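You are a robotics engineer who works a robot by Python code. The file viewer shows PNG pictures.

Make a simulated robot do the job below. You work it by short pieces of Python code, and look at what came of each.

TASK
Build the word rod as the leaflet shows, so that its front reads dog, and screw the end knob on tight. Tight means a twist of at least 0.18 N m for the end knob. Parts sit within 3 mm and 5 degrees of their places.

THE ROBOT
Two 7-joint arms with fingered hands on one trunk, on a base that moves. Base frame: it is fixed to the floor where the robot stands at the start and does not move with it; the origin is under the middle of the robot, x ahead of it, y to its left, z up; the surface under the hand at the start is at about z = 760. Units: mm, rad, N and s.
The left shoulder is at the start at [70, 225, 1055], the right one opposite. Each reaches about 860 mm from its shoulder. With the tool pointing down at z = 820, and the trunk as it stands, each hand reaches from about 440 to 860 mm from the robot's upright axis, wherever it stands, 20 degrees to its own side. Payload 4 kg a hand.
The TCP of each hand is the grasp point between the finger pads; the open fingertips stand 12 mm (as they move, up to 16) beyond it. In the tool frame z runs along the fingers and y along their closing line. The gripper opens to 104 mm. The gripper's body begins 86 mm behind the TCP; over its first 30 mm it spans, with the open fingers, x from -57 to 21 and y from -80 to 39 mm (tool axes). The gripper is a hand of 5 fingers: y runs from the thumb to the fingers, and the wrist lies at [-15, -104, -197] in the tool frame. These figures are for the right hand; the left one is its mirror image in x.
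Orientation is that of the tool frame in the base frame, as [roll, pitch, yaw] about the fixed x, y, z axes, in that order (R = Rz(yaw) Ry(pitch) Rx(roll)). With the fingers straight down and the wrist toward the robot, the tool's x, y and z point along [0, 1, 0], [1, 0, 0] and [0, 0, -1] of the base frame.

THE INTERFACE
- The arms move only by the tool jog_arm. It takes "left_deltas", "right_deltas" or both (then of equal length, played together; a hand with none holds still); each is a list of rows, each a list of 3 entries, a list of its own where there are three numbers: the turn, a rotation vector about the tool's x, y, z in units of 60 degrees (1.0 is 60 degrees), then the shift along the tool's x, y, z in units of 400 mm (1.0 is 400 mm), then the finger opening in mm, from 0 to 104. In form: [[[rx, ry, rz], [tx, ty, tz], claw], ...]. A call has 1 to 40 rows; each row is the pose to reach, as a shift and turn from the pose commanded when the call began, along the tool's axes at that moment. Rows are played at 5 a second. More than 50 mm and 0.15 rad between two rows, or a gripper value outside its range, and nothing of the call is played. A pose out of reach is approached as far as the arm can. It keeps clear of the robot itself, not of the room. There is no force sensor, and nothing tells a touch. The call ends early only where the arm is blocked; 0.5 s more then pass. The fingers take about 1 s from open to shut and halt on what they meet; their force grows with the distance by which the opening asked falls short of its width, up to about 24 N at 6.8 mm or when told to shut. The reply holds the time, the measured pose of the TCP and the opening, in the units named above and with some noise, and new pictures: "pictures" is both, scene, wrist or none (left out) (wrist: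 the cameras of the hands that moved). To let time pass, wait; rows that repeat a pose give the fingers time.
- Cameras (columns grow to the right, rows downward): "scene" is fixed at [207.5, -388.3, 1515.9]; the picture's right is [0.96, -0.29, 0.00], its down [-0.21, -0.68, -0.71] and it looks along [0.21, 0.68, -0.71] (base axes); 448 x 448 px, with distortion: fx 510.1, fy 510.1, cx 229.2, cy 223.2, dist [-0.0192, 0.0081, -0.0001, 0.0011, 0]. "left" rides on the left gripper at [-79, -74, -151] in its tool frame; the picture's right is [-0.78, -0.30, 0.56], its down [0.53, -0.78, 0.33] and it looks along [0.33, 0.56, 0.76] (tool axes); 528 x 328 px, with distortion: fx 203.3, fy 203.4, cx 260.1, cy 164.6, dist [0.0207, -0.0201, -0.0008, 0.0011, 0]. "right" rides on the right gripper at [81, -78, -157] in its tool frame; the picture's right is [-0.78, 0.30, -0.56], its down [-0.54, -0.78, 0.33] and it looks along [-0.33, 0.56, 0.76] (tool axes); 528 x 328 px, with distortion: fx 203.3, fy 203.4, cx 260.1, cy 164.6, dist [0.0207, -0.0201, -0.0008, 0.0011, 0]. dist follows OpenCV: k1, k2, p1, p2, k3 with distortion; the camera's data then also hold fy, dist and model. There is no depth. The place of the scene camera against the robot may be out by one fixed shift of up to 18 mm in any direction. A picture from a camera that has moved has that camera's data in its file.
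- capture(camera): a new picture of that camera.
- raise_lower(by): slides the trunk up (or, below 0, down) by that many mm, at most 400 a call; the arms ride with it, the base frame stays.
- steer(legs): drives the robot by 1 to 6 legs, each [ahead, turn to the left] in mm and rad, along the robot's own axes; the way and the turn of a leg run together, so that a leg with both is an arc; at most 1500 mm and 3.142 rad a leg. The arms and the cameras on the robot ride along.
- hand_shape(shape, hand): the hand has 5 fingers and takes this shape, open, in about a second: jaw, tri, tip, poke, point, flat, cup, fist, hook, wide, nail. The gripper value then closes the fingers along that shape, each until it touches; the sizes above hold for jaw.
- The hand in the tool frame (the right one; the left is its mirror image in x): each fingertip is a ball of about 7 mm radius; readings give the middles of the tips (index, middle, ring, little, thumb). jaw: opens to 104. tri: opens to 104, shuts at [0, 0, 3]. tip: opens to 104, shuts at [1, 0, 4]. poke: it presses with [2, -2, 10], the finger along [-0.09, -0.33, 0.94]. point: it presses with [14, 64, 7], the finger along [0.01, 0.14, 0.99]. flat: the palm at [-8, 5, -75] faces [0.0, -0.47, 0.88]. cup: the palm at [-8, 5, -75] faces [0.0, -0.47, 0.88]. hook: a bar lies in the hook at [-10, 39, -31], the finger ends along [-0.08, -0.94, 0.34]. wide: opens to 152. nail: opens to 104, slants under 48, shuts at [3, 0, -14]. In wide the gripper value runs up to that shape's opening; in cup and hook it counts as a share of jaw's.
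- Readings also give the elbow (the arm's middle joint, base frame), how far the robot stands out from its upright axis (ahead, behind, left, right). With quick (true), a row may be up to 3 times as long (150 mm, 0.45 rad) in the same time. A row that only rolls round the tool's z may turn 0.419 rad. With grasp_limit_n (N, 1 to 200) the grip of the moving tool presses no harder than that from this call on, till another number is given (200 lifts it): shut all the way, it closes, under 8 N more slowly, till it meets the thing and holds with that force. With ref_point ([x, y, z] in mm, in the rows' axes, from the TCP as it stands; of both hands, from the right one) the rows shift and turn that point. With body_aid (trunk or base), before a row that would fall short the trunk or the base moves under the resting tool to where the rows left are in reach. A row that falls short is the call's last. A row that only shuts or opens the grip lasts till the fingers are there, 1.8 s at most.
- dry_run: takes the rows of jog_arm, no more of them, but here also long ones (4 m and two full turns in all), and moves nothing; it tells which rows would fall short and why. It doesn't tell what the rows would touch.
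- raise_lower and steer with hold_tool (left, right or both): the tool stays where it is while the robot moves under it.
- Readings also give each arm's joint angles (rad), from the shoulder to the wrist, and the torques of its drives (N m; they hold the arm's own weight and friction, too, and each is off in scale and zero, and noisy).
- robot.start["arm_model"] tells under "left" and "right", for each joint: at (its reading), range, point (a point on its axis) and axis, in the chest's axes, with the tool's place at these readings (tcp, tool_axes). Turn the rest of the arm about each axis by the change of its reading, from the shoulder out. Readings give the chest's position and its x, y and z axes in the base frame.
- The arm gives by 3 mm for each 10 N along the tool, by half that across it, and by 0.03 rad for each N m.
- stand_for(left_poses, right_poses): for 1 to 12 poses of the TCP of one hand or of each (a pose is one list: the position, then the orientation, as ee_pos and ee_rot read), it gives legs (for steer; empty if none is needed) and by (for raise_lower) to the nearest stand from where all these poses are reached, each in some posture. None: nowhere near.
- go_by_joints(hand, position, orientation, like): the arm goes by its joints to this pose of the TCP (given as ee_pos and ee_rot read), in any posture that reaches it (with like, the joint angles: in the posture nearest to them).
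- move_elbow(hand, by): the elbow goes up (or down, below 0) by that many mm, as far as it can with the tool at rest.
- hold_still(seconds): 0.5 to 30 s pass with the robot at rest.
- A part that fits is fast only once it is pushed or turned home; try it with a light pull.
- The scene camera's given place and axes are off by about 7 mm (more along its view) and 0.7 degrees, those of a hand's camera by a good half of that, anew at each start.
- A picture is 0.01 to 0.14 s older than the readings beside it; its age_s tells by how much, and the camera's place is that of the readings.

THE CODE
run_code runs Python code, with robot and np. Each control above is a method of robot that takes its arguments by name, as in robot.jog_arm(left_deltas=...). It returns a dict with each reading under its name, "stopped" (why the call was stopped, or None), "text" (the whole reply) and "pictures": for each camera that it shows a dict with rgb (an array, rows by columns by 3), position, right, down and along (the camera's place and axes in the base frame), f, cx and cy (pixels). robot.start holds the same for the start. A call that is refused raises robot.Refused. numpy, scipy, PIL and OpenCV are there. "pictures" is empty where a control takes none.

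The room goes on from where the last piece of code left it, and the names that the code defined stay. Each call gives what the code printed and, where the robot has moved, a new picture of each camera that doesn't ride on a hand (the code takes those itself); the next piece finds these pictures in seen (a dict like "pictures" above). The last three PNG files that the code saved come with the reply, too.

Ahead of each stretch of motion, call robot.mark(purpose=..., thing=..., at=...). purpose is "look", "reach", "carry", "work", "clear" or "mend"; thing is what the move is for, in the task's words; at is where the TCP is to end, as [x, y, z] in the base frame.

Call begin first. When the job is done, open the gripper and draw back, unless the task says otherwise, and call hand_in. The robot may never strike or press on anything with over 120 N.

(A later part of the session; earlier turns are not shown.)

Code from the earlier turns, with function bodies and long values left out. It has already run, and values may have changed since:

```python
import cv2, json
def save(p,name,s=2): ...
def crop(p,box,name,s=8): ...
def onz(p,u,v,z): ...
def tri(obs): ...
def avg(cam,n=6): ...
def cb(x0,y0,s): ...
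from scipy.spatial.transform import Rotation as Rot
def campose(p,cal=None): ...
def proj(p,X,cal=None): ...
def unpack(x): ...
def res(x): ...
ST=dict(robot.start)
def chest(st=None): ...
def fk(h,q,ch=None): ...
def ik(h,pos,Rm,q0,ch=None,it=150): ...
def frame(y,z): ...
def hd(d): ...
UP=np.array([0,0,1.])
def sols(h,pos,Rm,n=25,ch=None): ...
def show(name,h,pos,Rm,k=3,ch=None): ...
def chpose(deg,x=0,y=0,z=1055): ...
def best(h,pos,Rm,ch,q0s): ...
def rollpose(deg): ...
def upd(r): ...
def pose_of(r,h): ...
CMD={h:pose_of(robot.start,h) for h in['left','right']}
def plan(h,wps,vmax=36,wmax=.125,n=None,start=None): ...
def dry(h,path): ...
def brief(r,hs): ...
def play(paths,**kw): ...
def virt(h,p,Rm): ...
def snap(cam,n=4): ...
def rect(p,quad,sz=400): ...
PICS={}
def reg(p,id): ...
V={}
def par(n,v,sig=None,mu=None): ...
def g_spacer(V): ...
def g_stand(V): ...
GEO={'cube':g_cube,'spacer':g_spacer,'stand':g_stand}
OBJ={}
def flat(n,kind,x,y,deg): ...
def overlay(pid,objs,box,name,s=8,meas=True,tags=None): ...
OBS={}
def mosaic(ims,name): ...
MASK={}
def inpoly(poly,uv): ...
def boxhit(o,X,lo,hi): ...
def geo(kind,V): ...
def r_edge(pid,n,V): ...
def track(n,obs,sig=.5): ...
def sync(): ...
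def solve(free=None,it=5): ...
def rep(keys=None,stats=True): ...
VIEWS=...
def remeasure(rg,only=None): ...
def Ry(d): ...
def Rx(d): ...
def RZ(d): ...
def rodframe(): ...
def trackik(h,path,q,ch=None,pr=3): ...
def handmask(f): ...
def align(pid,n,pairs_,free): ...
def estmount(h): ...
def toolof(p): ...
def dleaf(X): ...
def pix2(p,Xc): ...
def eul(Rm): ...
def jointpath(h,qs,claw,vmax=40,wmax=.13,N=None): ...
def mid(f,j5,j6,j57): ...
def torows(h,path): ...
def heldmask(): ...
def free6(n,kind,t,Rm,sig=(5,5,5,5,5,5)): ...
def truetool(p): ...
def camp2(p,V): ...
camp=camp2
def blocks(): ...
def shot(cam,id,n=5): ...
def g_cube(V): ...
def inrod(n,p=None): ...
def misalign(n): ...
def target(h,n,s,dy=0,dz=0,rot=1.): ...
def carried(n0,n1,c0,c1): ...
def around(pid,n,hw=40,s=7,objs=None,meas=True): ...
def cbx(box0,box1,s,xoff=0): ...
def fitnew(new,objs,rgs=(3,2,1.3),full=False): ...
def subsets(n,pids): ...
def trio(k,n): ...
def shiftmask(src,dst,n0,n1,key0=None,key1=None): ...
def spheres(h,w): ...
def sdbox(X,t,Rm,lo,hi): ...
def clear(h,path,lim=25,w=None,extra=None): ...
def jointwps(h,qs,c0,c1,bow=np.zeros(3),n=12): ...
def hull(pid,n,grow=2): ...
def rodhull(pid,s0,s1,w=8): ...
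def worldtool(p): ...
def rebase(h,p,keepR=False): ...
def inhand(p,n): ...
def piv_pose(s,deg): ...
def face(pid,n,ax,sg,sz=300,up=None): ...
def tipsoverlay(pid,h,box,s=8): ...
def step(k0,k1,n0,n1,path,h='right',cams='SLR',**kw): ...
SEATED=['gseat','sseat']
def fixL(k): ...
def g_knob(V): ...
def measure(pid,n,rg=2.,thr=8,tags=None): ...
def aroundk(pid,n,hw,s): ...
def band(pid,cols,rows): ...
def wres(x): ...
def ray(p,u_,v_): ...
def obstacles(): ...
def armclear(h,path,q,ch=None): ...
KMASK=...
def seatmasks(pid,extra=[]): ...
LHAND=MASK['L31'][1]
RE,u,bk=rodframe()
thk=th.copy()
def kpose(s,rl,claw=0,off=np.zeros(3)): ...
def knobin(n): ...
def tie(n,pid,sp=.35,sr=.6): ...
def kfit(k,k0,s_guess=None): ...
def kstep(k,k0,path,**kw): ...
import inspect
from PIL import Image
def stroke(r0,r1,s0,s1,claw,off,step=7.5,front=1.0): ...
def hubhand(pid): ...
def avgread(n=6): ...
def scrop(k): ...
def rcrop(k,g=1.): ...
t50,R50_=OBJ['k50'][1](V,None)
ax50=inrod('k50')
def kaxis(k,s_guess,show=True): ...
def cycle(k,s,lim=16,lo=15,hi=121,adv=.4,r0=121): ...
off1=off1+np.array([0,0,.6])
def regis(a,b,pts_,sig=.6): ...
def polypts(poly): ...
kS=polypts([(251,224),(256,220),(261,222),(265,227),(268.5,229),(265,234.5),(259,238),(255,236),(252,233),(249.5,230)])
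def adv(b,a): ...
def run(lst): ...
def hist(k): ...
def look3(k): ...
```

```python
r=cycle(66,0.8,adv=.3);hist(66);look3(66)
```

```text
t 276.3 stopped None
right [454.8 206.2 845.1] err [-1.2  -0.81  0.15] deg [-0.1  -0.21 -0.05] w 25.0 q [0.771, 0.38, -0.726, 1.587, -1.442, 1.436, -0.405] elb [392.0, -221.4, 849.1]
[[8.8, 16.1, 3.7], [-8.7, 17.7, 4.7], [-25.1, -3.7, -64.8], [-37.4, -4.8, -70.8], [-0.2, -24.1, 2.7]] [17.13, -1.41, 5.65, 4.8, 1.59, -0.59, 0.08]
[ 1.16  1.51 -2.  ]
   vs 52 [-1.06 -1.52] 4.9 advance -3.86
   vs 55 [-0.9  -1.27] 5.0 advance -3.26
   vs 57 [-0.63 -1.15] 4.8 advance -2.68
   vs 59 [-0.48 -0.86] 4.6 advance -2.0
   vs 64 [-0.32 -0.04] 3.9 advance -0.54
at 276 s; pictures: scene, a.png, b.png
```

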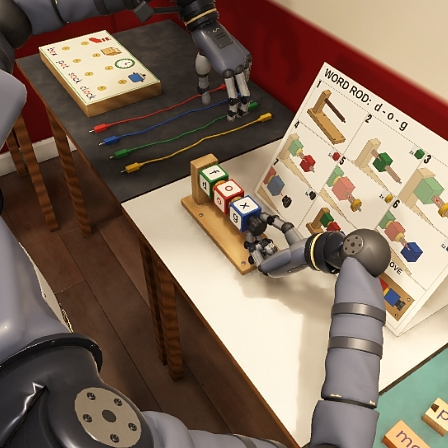

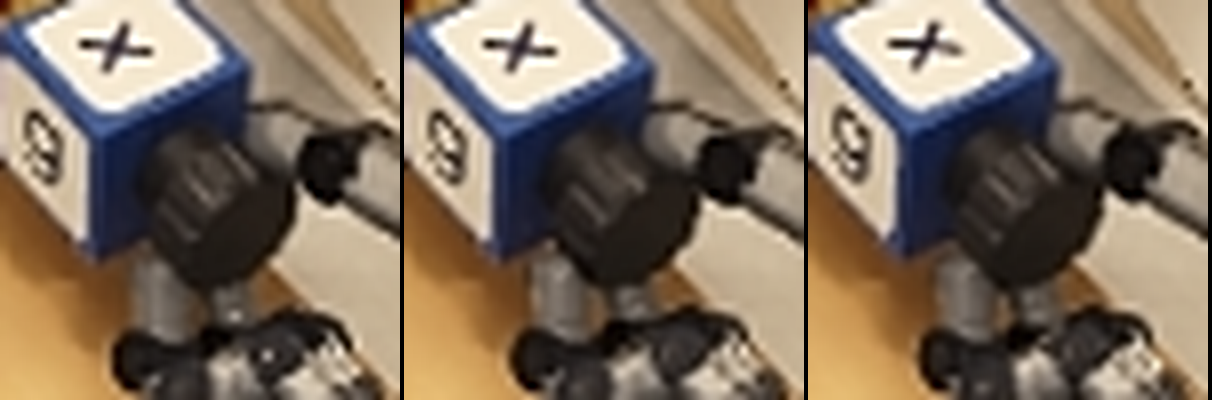

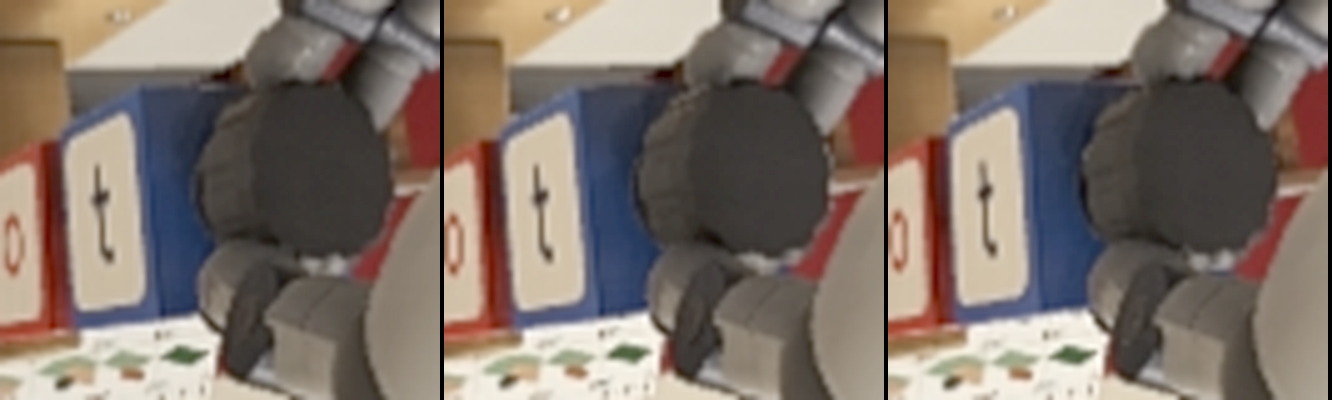

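```python
def facepts(pid,n,face):
    t,Rm=OBJ[n][1](V,PICS[pid]);ts,Rs=OBJ['stand'][1](V,None)
    nrm={'top':Rs[:,2],'front':-Rs[:,1]}[face];a=Rs[:,0];b=np.cross(nrm,a)
    X=np.array([t+nrm*21+a*i*19+b*j*19 for i,j in((-1,-1),(1,-1),(1,1),(-1,1))]);return polypts(pj(PICS[pid],X,V))
def cubes(a,b):
    for n in('gseat','rseat','bseat'):
        o=[]
        for c_,fs in(('S',('top','front')),('L',('top',))):
            for f in fs:
                k_,e=regis(f'{c_}{a}',f'{c_}{b}',facepts(f'{c_}50',n,f));t=OBJ[n][1](V,None)[0]+({'top':UP*21,'front':-bk*21}[f])
                tang={'top':bk,'front':UP}[f]
                q=pj(PICS[f'{c_}50'],np.array([t,t+u,t+tang]),V);J=np.c_[q[1]-q[0],q[2]-q[0]]
                o.append((c_+f,np.linalg.solve(J,k_).round(2).tolist()))
        print(n,o)
cubes(52,65);print();cubes(52,66)
```

```text
gseat [('Stop', [0.0, 0.0]), ('Sfront', [0.0, -0.0]), ('Ltop', [-0.61, -0.08])]
rseat [('Stop', [-0.01, 0.0]), ('Sfront', [0.0, 0.0]), ('Ltop', [-0.6, -0.08])]
bseat [('Stop', [0.0, -0.0]), ('Sfront', [-0.0, 0.0]), ('Ltop', [-0.65, -0.07])]

gseat [('Stop', [-0.02, -0.0]), ('Sfront', [-0.01, -0.01]), ('Ltop', [-0.34, -0.57])]
rseat [('Stop', [-0.06, 0.04]), ('Sfront', [-0.11, 0.05]), ('Ltop', [-0.32, -0.49])]
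bseat [('Stop', [-0.26, 0.57]), ('Sfront', [-0.09, 0.82]), ('Ltop', [-0.3, 0.08])]
at 276 s; pictures: none, as the robot has not moved
```

```python
print(list(PICS.keys()))
ims=[]
for pid in [k for k in PICS if k[0] in 'RL']:
    try:
        q=pj(PICS[pid],np.array([RE]),V)[0];o=camp(PICS[pid],V)[0]
        print(pid,q.round(),round(np.linalg.norm(o-RE)),end='; ')
    except Exception as e: pass
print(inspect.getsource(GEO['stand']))
```

```text
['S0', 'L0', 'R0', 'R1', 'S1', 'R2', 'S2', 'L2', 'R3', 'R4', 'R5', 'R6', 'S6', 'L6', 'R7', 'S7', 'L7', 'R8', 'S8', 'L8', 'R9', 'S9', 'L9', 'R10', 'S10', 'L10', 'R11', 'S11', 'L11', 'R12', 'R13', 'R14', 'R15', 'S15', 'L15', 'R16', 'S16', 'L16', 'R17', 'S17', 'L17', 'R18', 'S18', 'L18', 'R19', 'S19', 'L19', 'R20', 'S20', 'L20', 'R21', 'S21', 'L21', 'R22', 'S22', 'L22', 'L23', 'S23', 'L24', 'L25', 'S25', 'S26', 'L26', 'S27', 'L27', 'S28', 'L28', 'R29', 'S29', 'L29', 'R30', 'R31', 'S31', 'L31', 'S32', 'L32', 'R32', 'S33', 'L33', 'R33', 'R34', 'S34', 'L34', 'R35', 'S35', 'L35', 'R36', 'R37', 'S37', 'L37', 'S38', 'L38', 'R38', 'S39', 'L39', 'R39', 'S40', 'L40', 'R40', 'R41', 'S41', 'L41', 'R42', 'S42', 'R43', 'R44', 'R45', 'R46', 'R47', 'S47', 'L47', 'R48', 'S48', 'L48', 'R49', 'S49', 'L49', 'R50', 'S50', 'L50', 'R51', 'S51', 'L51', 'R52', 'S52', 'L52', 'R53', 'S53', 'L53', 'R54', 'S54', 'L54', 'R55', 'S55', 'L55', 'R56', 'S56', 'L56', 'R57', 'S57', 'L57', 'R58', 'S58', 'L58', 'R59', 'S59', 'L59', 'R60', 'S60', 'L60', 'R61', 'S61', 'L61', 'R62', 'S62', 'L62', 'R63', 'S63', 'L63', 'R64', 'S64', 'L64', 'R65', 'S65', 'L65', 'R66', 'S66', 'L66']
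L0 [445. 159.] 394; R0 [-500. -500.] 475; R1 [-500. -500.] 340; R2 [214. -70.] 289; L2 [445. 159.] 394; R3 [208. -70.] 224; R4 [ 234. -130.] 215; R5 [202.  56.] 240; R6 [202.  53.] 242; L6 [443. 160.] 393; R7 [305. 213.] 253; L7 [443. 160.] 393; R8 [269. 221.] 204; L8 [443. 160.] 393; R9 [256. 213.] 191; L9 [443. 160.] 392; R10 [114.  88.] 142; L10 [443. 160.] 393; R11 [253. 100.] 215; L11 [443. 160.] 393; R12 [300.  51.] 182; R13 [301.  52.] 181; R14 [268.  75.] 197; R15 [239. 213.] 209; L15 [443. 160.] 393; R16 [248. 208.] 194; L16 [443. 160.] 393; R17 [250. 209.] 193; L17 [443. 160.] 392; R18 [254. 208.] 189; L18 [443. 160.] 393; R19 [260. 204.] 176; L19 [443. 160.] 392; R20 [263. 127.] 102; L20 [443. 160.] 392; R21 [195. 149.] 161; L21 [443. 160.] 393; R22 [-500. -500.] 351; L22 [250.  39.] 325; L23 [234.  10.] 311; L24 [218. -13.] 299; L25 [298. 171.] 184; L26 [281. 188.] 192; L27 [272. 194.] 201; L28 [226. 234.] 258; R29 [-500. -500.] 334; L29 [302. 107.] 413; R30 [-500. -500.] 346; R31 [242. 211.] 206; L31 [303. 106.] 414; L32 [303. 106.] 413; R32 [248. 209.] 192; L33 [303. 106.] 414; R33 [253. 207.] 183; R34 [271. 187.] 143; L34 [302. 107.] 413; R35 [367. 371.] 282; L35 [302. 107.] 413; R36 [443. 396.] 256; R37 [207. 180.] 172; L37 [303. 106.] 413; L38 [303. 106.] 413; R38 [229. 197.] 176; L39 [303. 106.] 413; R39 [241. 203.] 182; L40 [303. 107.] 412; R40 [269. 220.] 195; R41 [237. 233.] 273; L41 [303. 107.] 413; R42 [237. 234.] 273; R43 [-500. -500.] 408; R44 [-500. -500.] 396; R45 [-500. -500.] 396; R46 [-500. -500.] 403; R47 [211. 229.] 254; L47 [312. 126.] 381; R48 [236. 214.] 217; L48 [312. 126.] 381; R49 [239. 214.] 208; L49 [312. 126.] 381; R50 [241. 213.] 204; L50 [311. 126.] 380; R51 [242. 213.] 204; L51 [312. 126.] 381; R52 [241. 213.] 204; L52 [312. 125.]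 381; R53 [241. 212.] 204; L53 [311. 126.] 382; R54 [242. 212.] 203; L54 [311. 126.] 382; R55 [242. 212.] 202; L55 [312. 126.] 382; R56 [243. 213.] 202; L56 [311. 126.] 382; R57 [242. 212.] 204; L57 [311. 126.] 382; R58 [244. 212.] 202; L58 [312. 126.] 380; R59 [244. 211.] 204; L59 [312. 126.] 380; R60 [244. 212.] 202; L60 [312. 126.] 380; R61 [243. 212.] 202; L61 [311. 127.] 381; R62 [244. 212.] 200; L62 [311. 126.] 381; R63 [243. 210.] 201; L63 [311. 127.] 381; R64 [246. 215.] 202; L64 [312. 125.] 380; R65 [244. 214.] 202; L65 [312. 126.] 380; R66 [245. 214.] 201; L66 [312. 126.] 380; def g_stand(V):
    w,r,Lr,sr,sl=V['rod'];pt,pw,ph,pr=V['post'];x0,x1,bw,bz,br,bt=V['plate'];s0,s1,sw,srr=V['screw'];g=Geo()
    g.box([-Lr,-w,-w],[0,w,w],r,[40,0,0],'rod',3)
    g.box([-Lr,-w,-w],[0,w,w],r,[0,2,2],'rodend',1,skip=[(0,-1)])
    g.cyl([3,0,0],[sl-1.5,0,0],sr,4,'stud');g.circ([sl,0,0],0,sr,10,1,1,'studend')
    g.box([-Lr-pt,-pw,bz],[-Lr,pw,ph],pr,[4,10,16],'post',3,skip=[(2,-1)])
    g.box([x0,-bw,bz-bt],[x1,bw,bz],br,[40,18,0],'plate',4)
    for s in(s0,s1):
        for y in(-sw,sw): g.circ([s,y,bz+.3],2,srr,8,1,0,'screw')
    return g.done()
at 276 s; pictures: none, as the robot has not moved
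```

```python
r=cycle(67,0.6,adv=.2);hist(67);look3(67);cubes(52,67)
```

```text
t 285.0 stopped None
right [456.7 208.8 845.7] err [0.73 1.7  0.75] deg [-0.07 -0.5  -0.19] w 22.5 q [0.771, 0.375, -0.716, 1.587, -1.454, 1.443, -0.401] elb [389.8, -217.9, 846.9]
[[9.0, 14.4, 4.2], [-7.2, 18.1, 3.9], [-25.1, -3.7, -64.8], [-36.7, -6.4, -71.7], [0.6, -21.9, 2.6]] [15.43, -1.94, 4.56, 5.91, 2.24, 0.63, 0.26]
[ 0.17  3.23 -1.49]
gseat [('Stop', [-0.02, -0.01]), ('Sfront', [-0.05, -0.0]), ('Ltop', [-0.23, -0.81])]
rseat [('Stop', [-0.09, 0.05]), ('Sfront', [-0.16, 0.09]), ('Ltop', [-0.11, -0.76])]
bseat [('Stop', [-0.72, 2.3]), ('Sfront', [0.13, 2.72]), ('Ltop', [0.04, 1.24])]
at 285 s; pictures: scene, a.png, b.png
```

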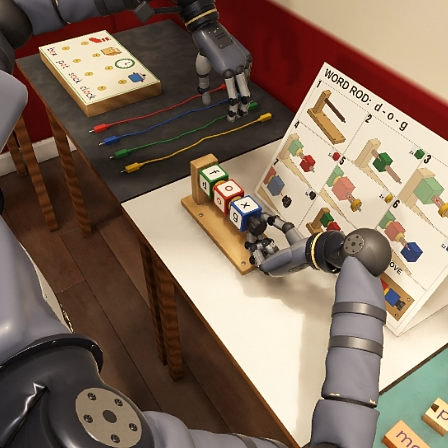

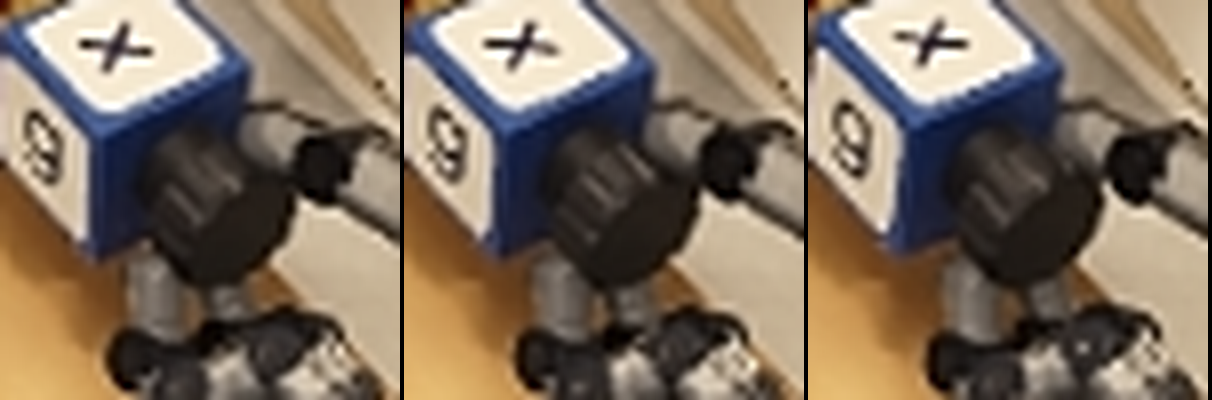

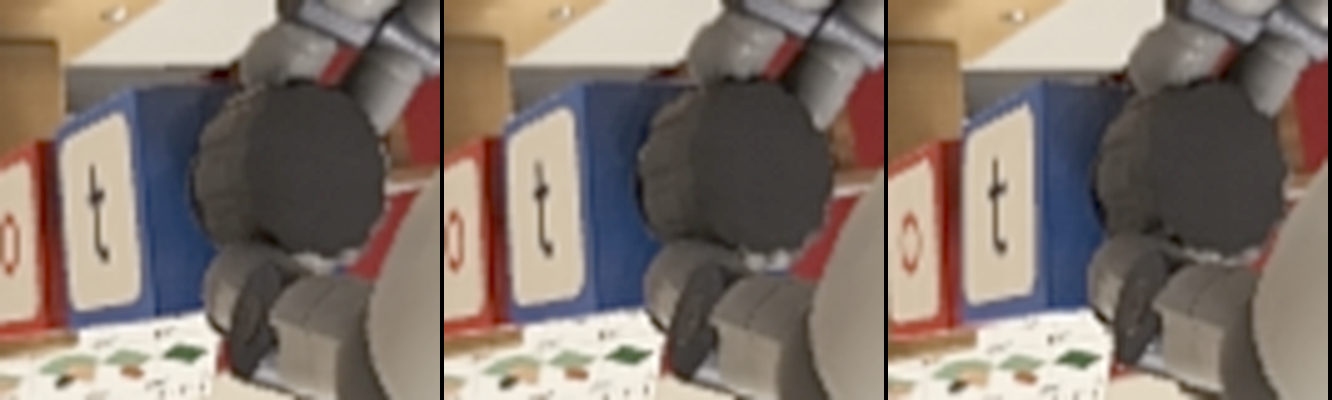

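```python
print(V['rod'],V.get('cube'))
def eul(n):
    t,Rm=inrod(n);best=None
    for g in Rot.create_group('O').as_matrix():
        w=Rot.from_matrix(Rm@g).as_rotvec()
        if best is None or np.linalg.norm(w)<np.linalg.norm(best): best=w
    return t.round(2),np.degrees(best).round(2)
for n in SEATED: print(n,OBJ[n][0],eul(n))
Image.fromarray(PICS['L67']['rgb'][95:255,270:390]).resize((720,960),Image.LANCZOS).save('a.png')
Image.fromarray(PICS['S67']['rgb'][150:260,185:295]).resize((880,880),Image.LANCZOS).save('b.png')
Image.fromarray(PICS['R67']['rgb'][160:270,160:300]).resize((980,770),Image.LANCZOS).save('c.png')
```

```text
[  6.24   1.98 149.61   2.73  11.63] [20.59 17.07  6.61  0.65 20.85 17.07]
gseat cube (array([-127.5 ,    0.34,   -0.35]), array([-0.03,  0.18, -0.06]))
sseat spacer (array([-101.14,    0.2 ,   -0.21]), array([0.  , 0.  , 0.01]))
rseat cube (array([-73.53,  -0.33,  -0.32]), array([ 0.15,  0.06, -0.35]))
sseat2 spacer (array([-47.05,   0.12,  -0.13]), array([ 0.  ,  0.  , -0.01]))
bseat cube (array([-19.8 ,  -0.15,  -0.47]), array([0.6 , 0.39, 0.13]))
at 285 s; pictures: a.png, b.png, c.png
```

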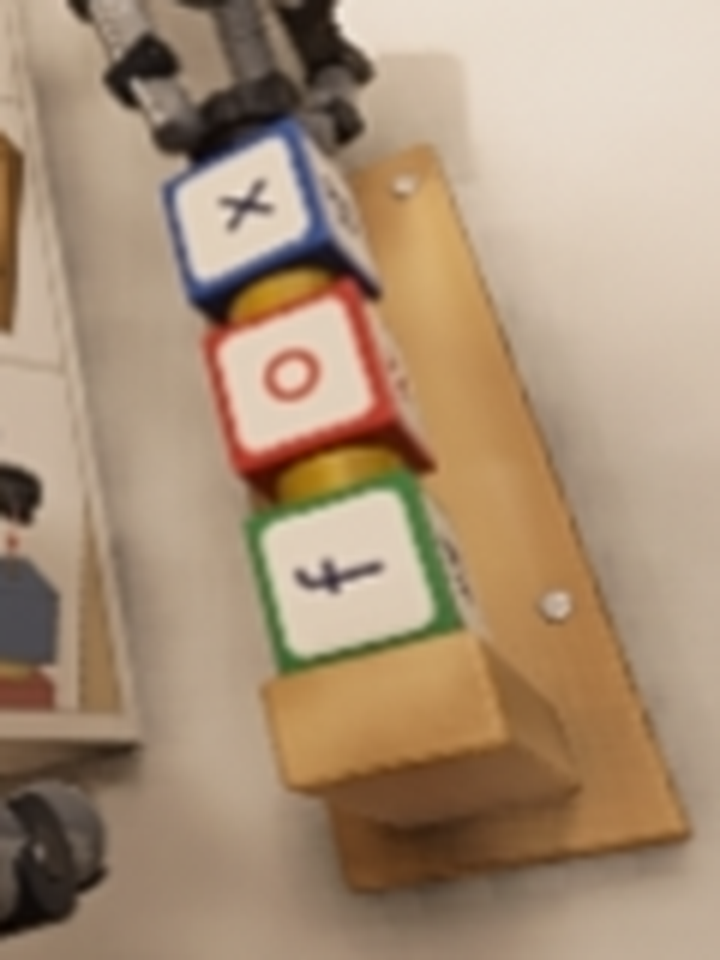

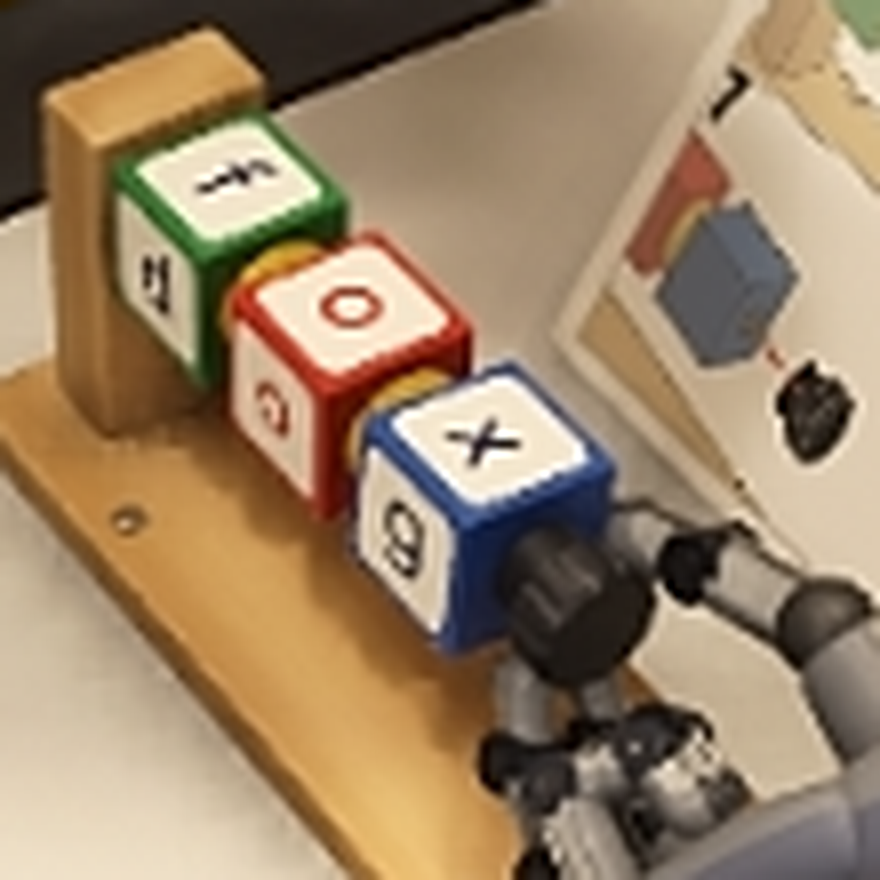

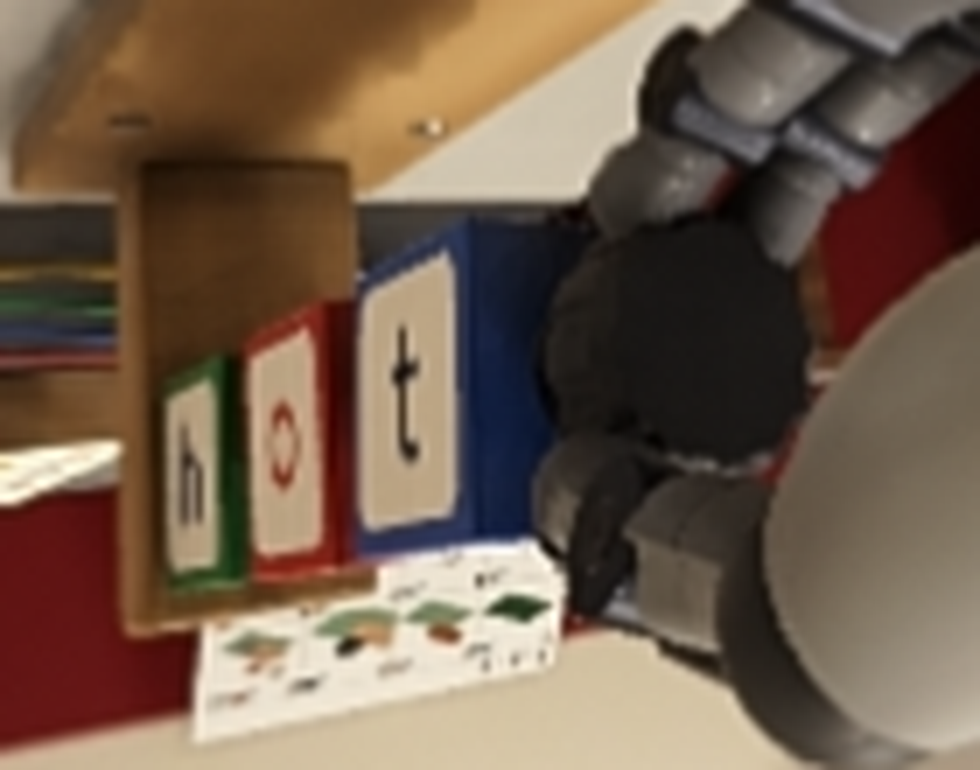

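```python
def bfit(k,guess=0,cams='SLR',knobs=0.6,show=True,extraL=None,extraS=None):
    n=f'b{k}';t,Rm=OBJ['bseat'][1](V,None);ts,Rs=OBJ['stand'][1](V,None)
    free6(n,'cube',t,rv(Rs[:,0]*np.radians(guess))@Rm)
    kn=f'kk{k}';OBJ[kn]=('knob',lambda V,p:(t50+Rs[:,0]*(knobs-ax50[0][0]),R50_),[])
    def khull(pid):
        a=np.linspace(0,2*np.pi,24);tk,Rk=OBJ[kn][1](V,None)
        X=np.vstack([tk+Rs[:,0]*s_+np.outer(np.cos(a),Rs[:,1])*r_+np.outer(np.sin(a),Rs[:,2])*r_ for s_,r_ in((0,14),(12,19),(26,19))])
        return cv2.convexHull(np.float32(pj(PICS[pid],X,V)))[:,0].tolist()
    pids=[f'{c_}{k}' for c_ in cams]
    for pid in pids:
        c_=pid[0]
        MASK[pid]={'S':extraS or [],'L':extraL or [LHAND],'R':KMASK}[c_]
        if c_=='L': V['pp_'+pid][:]=V['pp_L47']
        VIEWS[pid]=[n,'rseat','gseat']+(['stand'] if c_!='S' else [])
        o=camp(PICS[pid],V)[0];objs=['gseat','sseat','rseat','sseat2',n];dist={x:np.linalg.norm(OBJ[x][1](V,None)[0]-o) for x in objs}
        for x in(n,'rseat','gseat'): MASK[pid,x]=[hull(pid,y,.5) for y in objs if dist[y]<dist[x] and y[0]!='s']+([khull(pid)] if c_!='L' else [])
        MASK[pid,'stand']=[hull(pid,x,2) for x in objs]+[khull(pid)]
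    fitnew(pids,[n],(3,2,1.3,1.3));print(n,eul(n))
    if show: mosaic([aroundk(pid,n,{'S':26,'L':28,'R':44}[pid[0]],{'S':9,'L':8,'R':5}[pid[0]]) for pid in pids],'a.png')
bfit(67,-6)
```

```text
{'S67/b67': (93, 0.12), 'S67/rseat': (91, 0.18), 'S67/gseat': (90, 0.14), 'L67/b67': (63, 0.1), 'L67/rseat': (55, 0.13), 'L67/gseat': (60, 0.13), 'L67/stand': (42, 0.18), 'R67/b67': (47, 0.2), 'R67/rseat': (45, 0.19), 'R67/gseat': (44, 0.14), 'R67/stand': (141, 0.13)}
b67 (array([-20.05,   0.03,   0.06]), array([-4.07, -0.39,  0.1 ]))
S67 [219, 182, 271, 234] 9
L67 [283, 103, 339, 159] 8
R67 [193, 183, 281, 271] 5
at 285 s; pictures: a.png
```

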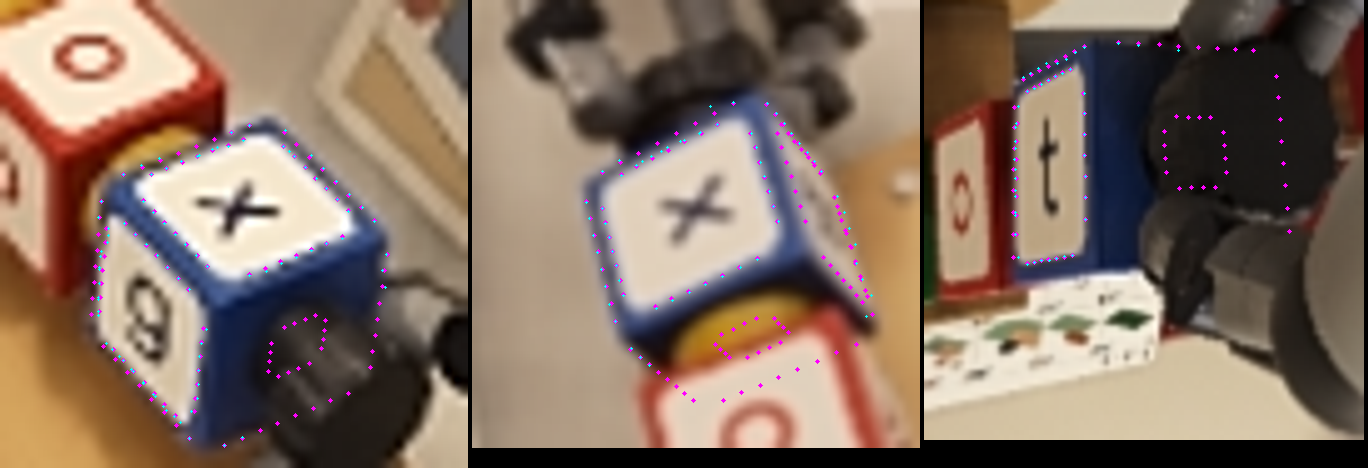

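```python
for i in range(4):
    r=robot.capture(camera='right');p=r['pictures']['right'];print([k for k in r.keys()],p['position'],p['along'],p.get('age_s'))
```

```text
['stopped', 'text', 'taken', 'pictures'] [605.9  86.9 871.2] [-0.76  0.58 -0.31] 0.073
['stopped', 'text', 'taken', 'pictures'] [605.9  86.9 871.2] [-0.76  0.58 -0.31] 0.073
['stopped', 'text', 'taken', 'pictures'] [605.9  86.9 871.2] [-0.76  0.58 -0.31] 0.073
['stopped', 'text', 'taken', 'pictures'] [605.9  86.9 871.2] [-0.76  0.58 -0.31] 0.073
at 285 s; pictures: none, as the robot has not moved
```

```python
def handpose(k,blue='bseat',knobs=1.):
    pid=f'R{k}';MASK[pid]=KMASK
    ts,Rs=OBJ['stand'][1](V,None);kn='kkx';OBJ[kn]=('knob',lambda V,p:(t50+Rs[:,0]*(knobs+12-ax50[0][0]),R50_),[])
    VIEWS[pid]=['stand','rseat','gseat']
    objs=['gseat','rseat','bseat']
    MASK[pid,'stand']=[hull(pid,x,3) for x in objs+[kn]];MASK[pid,'rseat']=[hull(pid,'bseat',2.5)];MASK[pid,'gseat']=[hull(pid,'rseat',.5)]
    for key in [kk for kk in OBS if kk[0]==pid and kk[1] not in VIEWS[pid]]: del OBS[key]
    for rg in(3,2,1.3,1.3): remeasure(rg,[pid]);solve(['pp_'+pid],3)
    o,M=camp(PICS[pid],V);return o,M
HP={k:handpose(k) for k in range(54,68)}
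o0=np.mean([HP[k][0] for k in range(54,66)],0);M0=Rot.from_matrix(np.array([HP[k][1] for k in range(54,66)])).mean().as_matrix()
B=np.c_[-u,bk,UP];kc=M0.T@(RE+u*22-o0)
for k,(o,M) in HP.items():
    print(k,np.degrees(B.T@Rot.from_matrix(M@M0.T).as_rotvec()).round(2),(B.T@(o+M@kc-RE-u*22)).round(2))
```

```text
54 [-0.23  0.12 -0.02] [-1.51 -0.12  0.61]
55 [ 0.02  0.13 -0.02] [-1.26 -0.11  0.53]
56 [ 0.15 -0.1   0.12] [-0.91 -0.16  0.15]
57 [ 0.   -0.01  0.23] [-1.02  0.42  0.05]
58 [ 0.05 -0.17 -0.09] [ 0.71 -0.05 -0.73]
59 [ 0.11  0.2  -0.12] [-0.44  0.87 -0.18]
60 [-0.2  -0.04 -0.08] [ 0.14  0.2  -0.51]
61 [ 0.04  0.19 -0.13] [ 0.43 -0.26  0.23]
62 [ 0.05 -0.14  0.19] [ 0.95 -0.76  0.31]
63 [-0.09  0.07 -0.04] [ 0.58 -0.5   1.11]
64 [ 0.03 -0.13 -0.01] [ 1.19  0.66 -0.96]
65 [ 0.07 -0.13 -0.04] [ 1.1  -0.18 -0.6 ]
66 [-0.23 -0.17 -0.01] [ 1.44  0.17 -0.01]
67 [-0.44 -0.27 -0.24] [ 1.82  2.33 -0.79]
at 285 s; pictures: none, as the robot has not moved
```

```python
p0,R0=CMD['right']
back=stroke(121,82,.6,.6,47,off1,step=8.2)
back[-2]=(back[-2][0],back[-2][1],45);back[-1]=(back[-1][0],back[-1][1],41)
P=[(p0,R0,47)]+back+[(back[-1][0],back[-1][1],0)]
robot.mark(purpose='work',thing='end knob',at=P[-1][0].round().tolist())
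r=play({'right':P},grasp_limit_n=200)
print(r['right_fingertips'],r['right_joint torques']);trio(68,None);hist(68);cubes(67,68);look3(68)
```

```text
t 289.4 stopped None
right [456.1 207.5 846.3] err [-1.32  0.19  0.72] deg [-0.15  0.05  0.07] w 24.0 q [0.681, 0.48, -0.761, 1.873, -1.841, 1.161, -0.681] elb [373.6, -259.5, 831.8]
[[9.2, 16.6, 4.7], [-10.1, 18.4, 3.9], [-25.0, -7.8, -61.4], [-35.8, -8.0, -67.8], [0.2, -23.0, 3.0]] [14.58, 1.12, 5.69, 3.58, 0.36, -0.81, 0.17]
gseat [('Stop', [-0.0, 0.01]), ('Sfront', [0.02, 0.01]), ('Ltop', [-0.4, 0.74])]
rseat [('Stop', [0.0, -0.01]), ('Sfront', [-0.01, -0.01]), ('Ltop', [-0.59, 0.78])]
bseat [('Stop', [-0.03, -0.09]), ('Sfront', [0.02, -0.07]), ('Ltop', [-0.75, 0.6])]
at 289 s; pictures: scene, a.png, b.png
```

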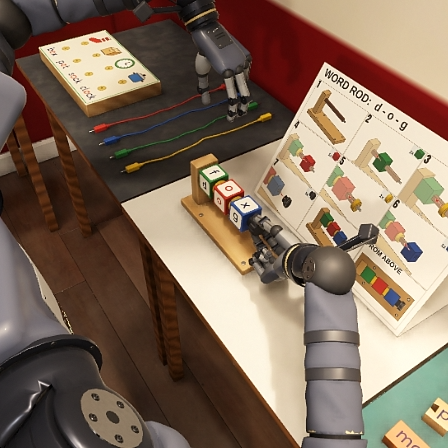

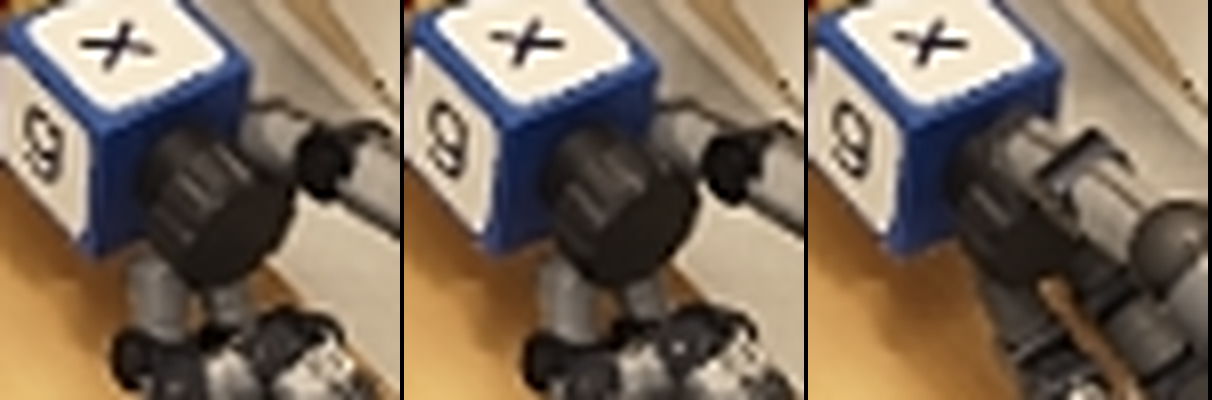

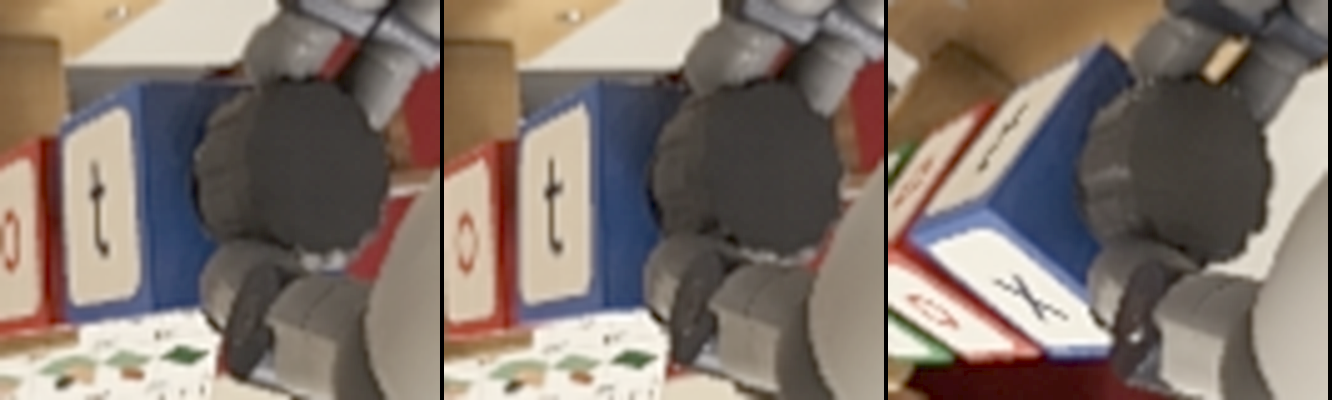

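```python
P=stroke(82,101,.6,.6,0,off1,step=5.)
robot.mark(purpose='work',thing='end knob',at=P[-1][0].round().tolist())
r=play({'right':P})
print(r['right_fingertips'],r['right_joint torques']);trio(69,None);cubes(67,69);look3(69)
```

```text
t 291.1 stopped None
right [457.  208.4 846. ] err [0.21 1.27 0.85] deg [ 0.07 -0.69 -0.01] w 21.3 q [0.74, 0.435, -0.745, 1.74, -1.639, 1.3, -0.555] elb [387.1, -243.9, 842.5]
[[8.7, 14.9, 2.9], [-8.6, 19.1, 3.9], [-24.5, -3.7, -65.4], [-37.1, -4.7, -70.6], [-6.1, -22.0, 1.9]] [15.05, -1.22, 5.25, 5.73, 1.51, -0.12, 0.21]
gseat [('Stop', [-0.01, 0.0]), ('Sfront', [0.01, 0.01]), ('Ltop', [-0.18, 0.4])]
rseat [('Stop', [0.0, -0.0]), ('Sfront', [0.0, -0.0]), ('Ltop', [-0.3, 0.42])]
bseat [('Stop', [0.0, 0.02]), ('Sfront', [0.02, 0.06]), ('Ltop', [-0.27, 0.42])]
at 291 s; pictures: scene, a.png, b.png
```

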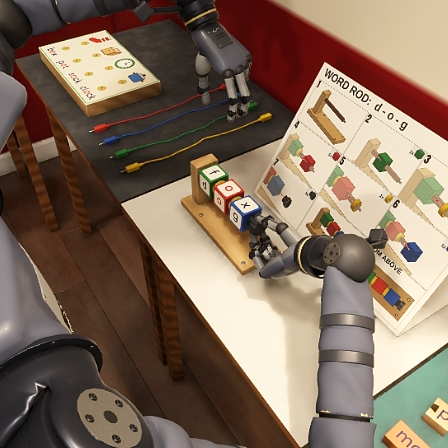

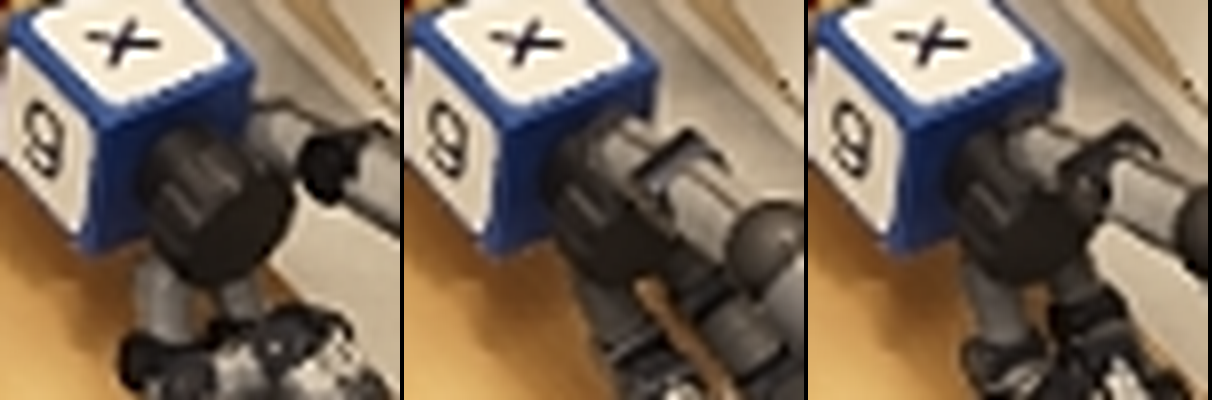

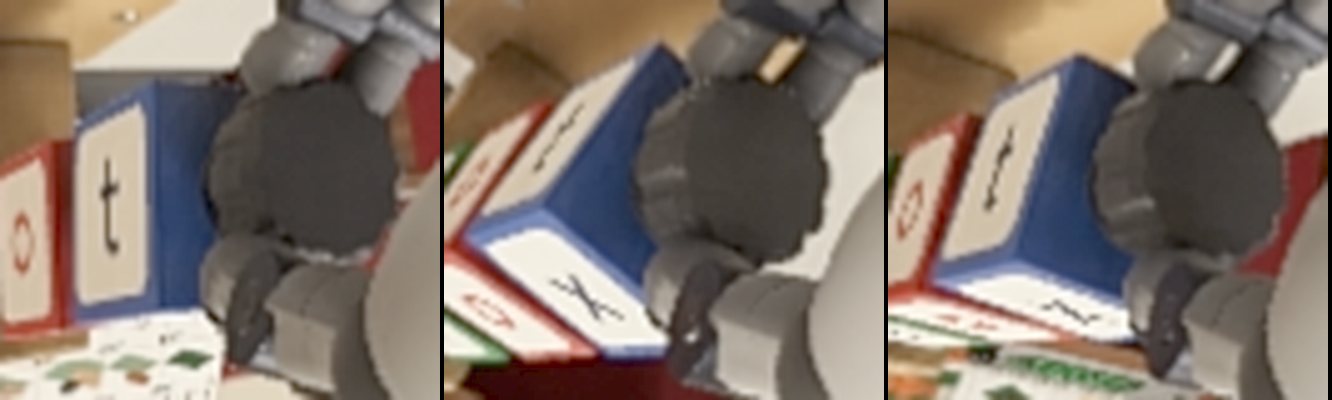

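```python
for k,rl in((68,82),(69,101)):
    o,M=handpose(k);Mref=rv(-u*np.radians(rl-121))@M0
    print(k,np.degrees(B.T@Rot.from_matrix(M@Mref.T).as_rotvec()).round(2),(B.T@(o+M@kc-RE-u*22)).round(2))
kS2=polypts([(250,222),(254,222),(257,228),(256,233),(252,232),(249.5,229)])
for a,b in((67,68),(68,69),(67,69),(66,67)): print(a,b,regis(f'S{a}',f'S{b}',kS2))
```

```text
68 [ 0.16 -0.19  0.  ] [ 0.77 -0.38 -0.14]
69 [-0.67 -0.17  0.04] [1.8  2.04 0.18]
67 68 (array([-0.18,  0.18]), np.float64(5.569128307562818))
68 69 (array([ 0.21, -0.1 ]), np.float64(3.0936711745910155))
67 69 (array([0.11, 0.02]), np.float64(3.096812464666585))
66 67 (array([-0.92,  1.37]), np.float64(7.224590545600779))
at 291 s; pictures: none, as the robot has not moved
```

```python
Tfree=np.array([[15.15,-0.36,5.14,2.98,0.31,-0.28,0.27],[14.37,-0.07,4.31,3.86,1.11,0.43,0.15],[15.31,-0.17,5.11,3.48,0.67,-0.12,0.06],[13.62,-0.13,4.41,3.71,0.7,0.19,0.11],[15.52,-0.11,6.29,4.88,1.41,-0.1,0.01],[14.57,-0.54,4.85,4.02,0.86,-0.16,0.14],[15.53,-0.5,4.92,3.18,0.76,-0.22,0.21],[15.73,-0.2,5.42,3.22,0.36,-0.73,0.16],[17.21,0.78,6.88,3.03,0.61,-0.86,0.23],[15.02,-0.92,4.7,2.8,0.35,-0.48,0.19],[15.59,-0.59,4.28,5.03,1.4,0.59,0.08],[16.84,-0.09,6.03,4.84,1.01,-0.93,0.01]])
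def Jac(q):
    p,Rc,pts_,axs=fk('right',np.array(q));c=p+Rc@np.array([thk[0],thk[1],3.])
    return np.vstack([B.T@np.cross(axs,c-pts_).T/1000,B.T@axs.T])
def wrench(dT,q):
    J=Jac(q);sig=np.array([.4,.4,.3,.25,.08,.08,.04]);pr=np.array([20,20,20,1,.1,.1])
    A=np.vstack([J.T/sig[:,None],np.diag(1/pr)]);b=np.r_[dT/sig,np.zeros(6)];w=np.linalg.lstsq(A,b,rcond=None)[0];return w.round(2),np.sqrt(np.diag(np.linalg.inv(A.T@A))).round(2)
q121=[0.77,0.38,-0.72,1.585,-1.44,1.44,-0.405];m=Tfree.mean(0)
print('free',[float(wrench(t-m,q121)[0][3]) for t in Tfree])
print('66',wrench(np.array([17.13,-1.41,5.65,4.8,1.59,-0.59,0.08])-m,q121))
print('67',wrench(np.array([15.43,-1.94,4.56,5.91,2.24,0.63,0.26])-m,q121))
b101=(m+np.array([14.58,1.12,5.69,3.58,0.36,-0.81,0.17]))/2
print('69',wrench(np.array([15.05,-1.22,5.25,5.73,1.51,-0.12,0.21])-b101,ST['right_joint angles']))
bfit(69,-4,cams='SL')
```

```text
free [0.04, 0.12, -0.08, -0.03, -0.01, 0.01, 0.1, -0.08, 0.06, -0.01, 0.04, -0.15]
66 (array([ 1.23, -0.66,  3.52,  0.1 , -0.01,  0.01]), array([0.73, 0.52, 0.47, 0.06, 0.09, 0.09]))
67 (array([-0.6 , -5.95,  3.22,  0.41, -0.08, -0.02]), array([0.73, 0.52, 0.47, 0.06, 0.09, 0.09]))
69 (array([-0.07, -4.24,  2.59,  0.22, -0.11, -0.07]), array([0.8 , 0.53, 0.49, 0.06, 0.09, 0.09]))
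{'S69/b69': (93, 0.13), 'S69/rseat': (91, 0.18), 'S69/gseat': (90, 0.14), 'L69/b69': (62, 0.14), 'L69/rseat': (63, 0.17), 'L69/gseat': (60, 0.14), 'L69/stand': (43, 0.17)}
b69 (array([-19.88,   0.09,   0.  ]), array([-3.98, -0.33, -0.23]))
S69 [219, 182, 271, 234] 9
L69 [283, 103, 339, 159] 8
at 291 s; pictures: a.png
```

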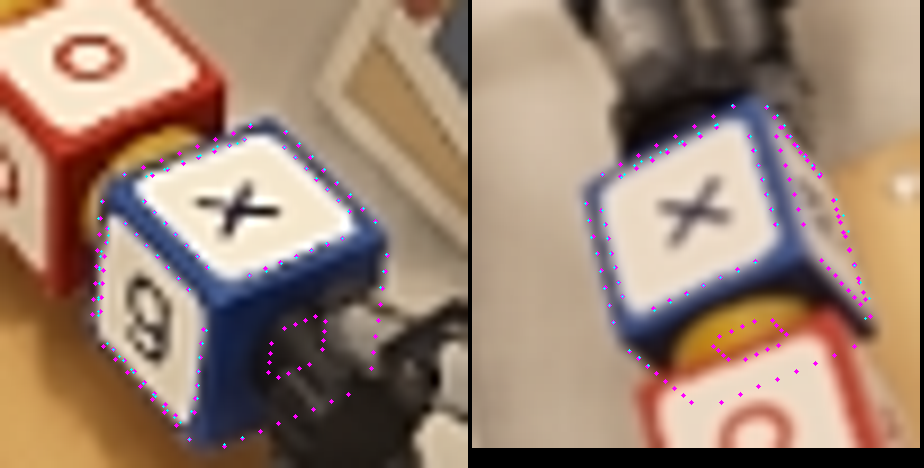

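```python
P=stroke(101,121,.6,.6,0,off1,step=5.)
robot.mark(purpose='work',thing='end knob',at=P[-1][0].round().tolist())
r=play({'right':P})
print(r['right_fingertips'],r['right_joint torques']);trio(70,None);cubes(67,70);look3(70)
print('wrench',wrench(np.array(r['right_joint torques'])-m,q121))
o,M=handpose(70);print(np.degrees(B.T@Rot.from_matrix(M@M0.T).as_rotvec()).round(2),(B.T@(o+M@kc-RE-u*22)).round(2))
print(regis('S67','S70',kS2),regis('S67','S70',kS))
```

```text
t 292.6 stopped None
right [455.6 207.5 846.6] err [-0.42  0.59  1.65] deg [ 0.19 -1.26 -0.05] w 20.3 q [0.773, 0.379, -0.719, 1.592, -1.456, 1.436, -0.407] elb [388.0, -220.5, 845.2]
[[9.7, 15.3, 2.7], [-7.7, 18.6, 3.8], [-24.5, -3.7, -65.4], [-37.1, -4.7, -70.6], [-4.7, -22.2, 1.8]] [16.47, -0.46, 5.59, 4.32, 1.98, -0.12, 0.53]
gseat [('Stop', [-0.01, 0.0]), ('Sfront', [0.02, 0.01]), ('Ltop', [0.04, 0.55])]
rseat [('Stop', [-0.0, -0.0]), ('Sfront', [-0.01, -0.0]), ('Ltop', [-0.09, 0.56])]
bseat [('Stop', [-0.01, 0.11]), ('Sfront', [0.03, 0.14]), ('Ltop', [-0.13, 0.7])]
wrench (array([-1.3 , -1.43,  3.67,  0.68, -0.01,  0.02]), array([0.73, 0.52, 0.47, 0.06, 0.09, 0.09]))
[-1.32 -0.24 -0.11] [1.54 1.34 0.69]
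(array([ 1.36, -1.72]), np.float64(4.191001320728119)) (array([-0.07,  0.15]), np.float64(11.021256421506394))
at 293 s; pictures: scene, a.png, b.png
```

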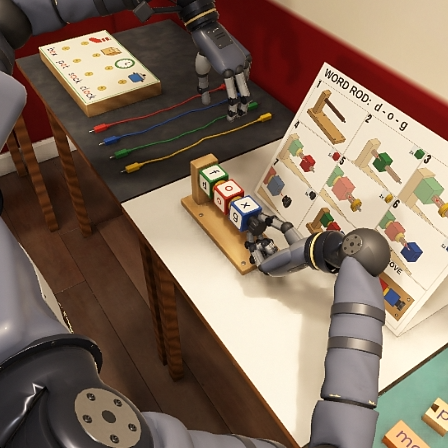

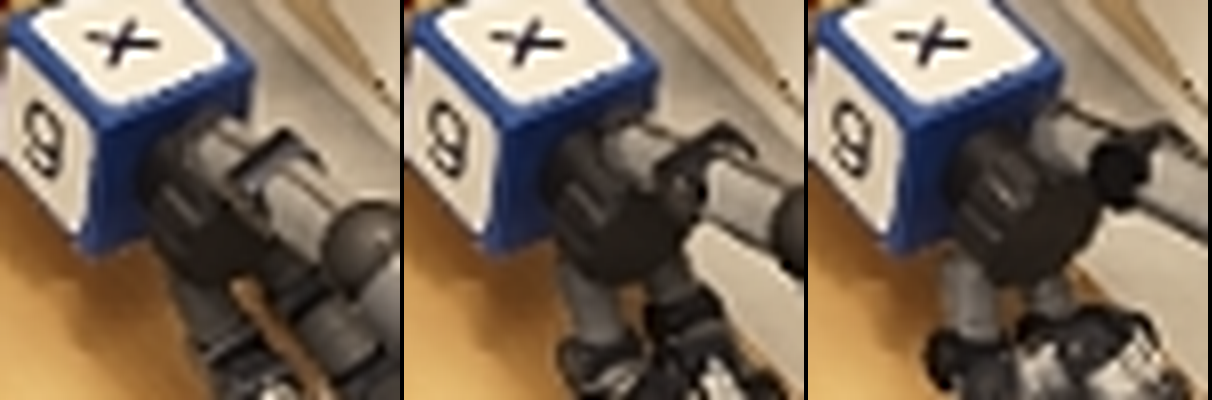

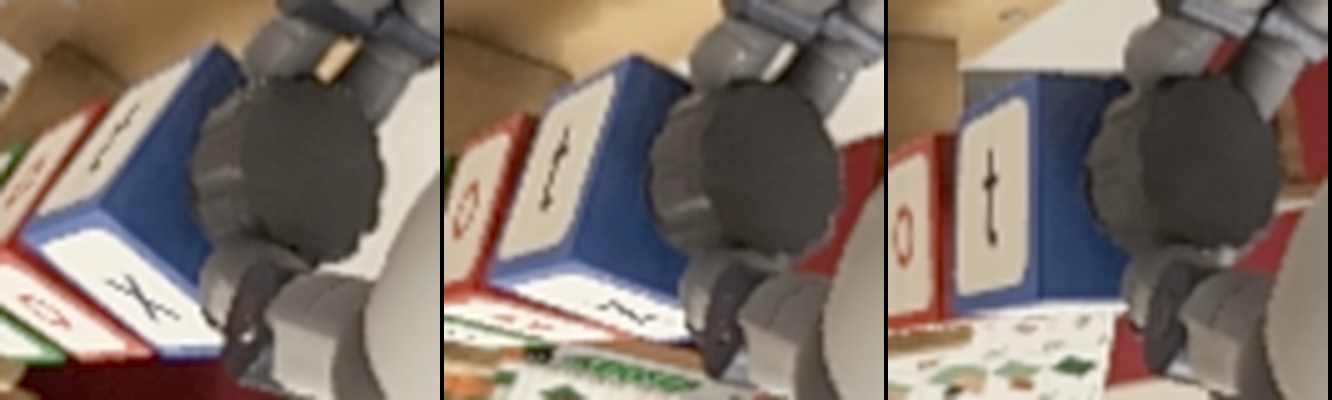

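```python
p0,R0=CMD['right']
w1=(p0+u*32,rollpose(116),55);w2=(p0+u*75-bk*45+UP*50,rollpose(92),60)
P=[(p0,R0,50)]+plan('right',[w1,w2],vmax=24,wmax=.1)
P=[(p,R_,max(c,50)) for p,R_,c in P]
print(len(P));clear('right',P,40);armclear('right',P,np.array(ST['right_joint angles']));dry('right',P)
```

```text
9
clearance {'rod': (13.8, 'row', 0, 'sph', 14), 'plate': (20.0, 'row', 1, 'sph', 2), 'parts': (9.4, 'row', 0, 'sph', 14), 'table': (28.3, 'row', 3, 'sph', 4), 'leaflet': (19.0, 'row', 0, 'sph', 21)}
arm clearance {'table': (29.0, 0)} q [ 0.63  0.68 -0.57  2.07 -1.58  1.32 -0.55]
every row is in reach
right fingertips at the last pose, as now bent (base frame): [[440.0, 128.0, 880.0], [423.0, 124.0, 877.0], [426.0, 52.0, 900.0], [416.0, 44.0, 902.0], [427.0, 123.0, 918.0]]
at 293 s; pictures: scene
```

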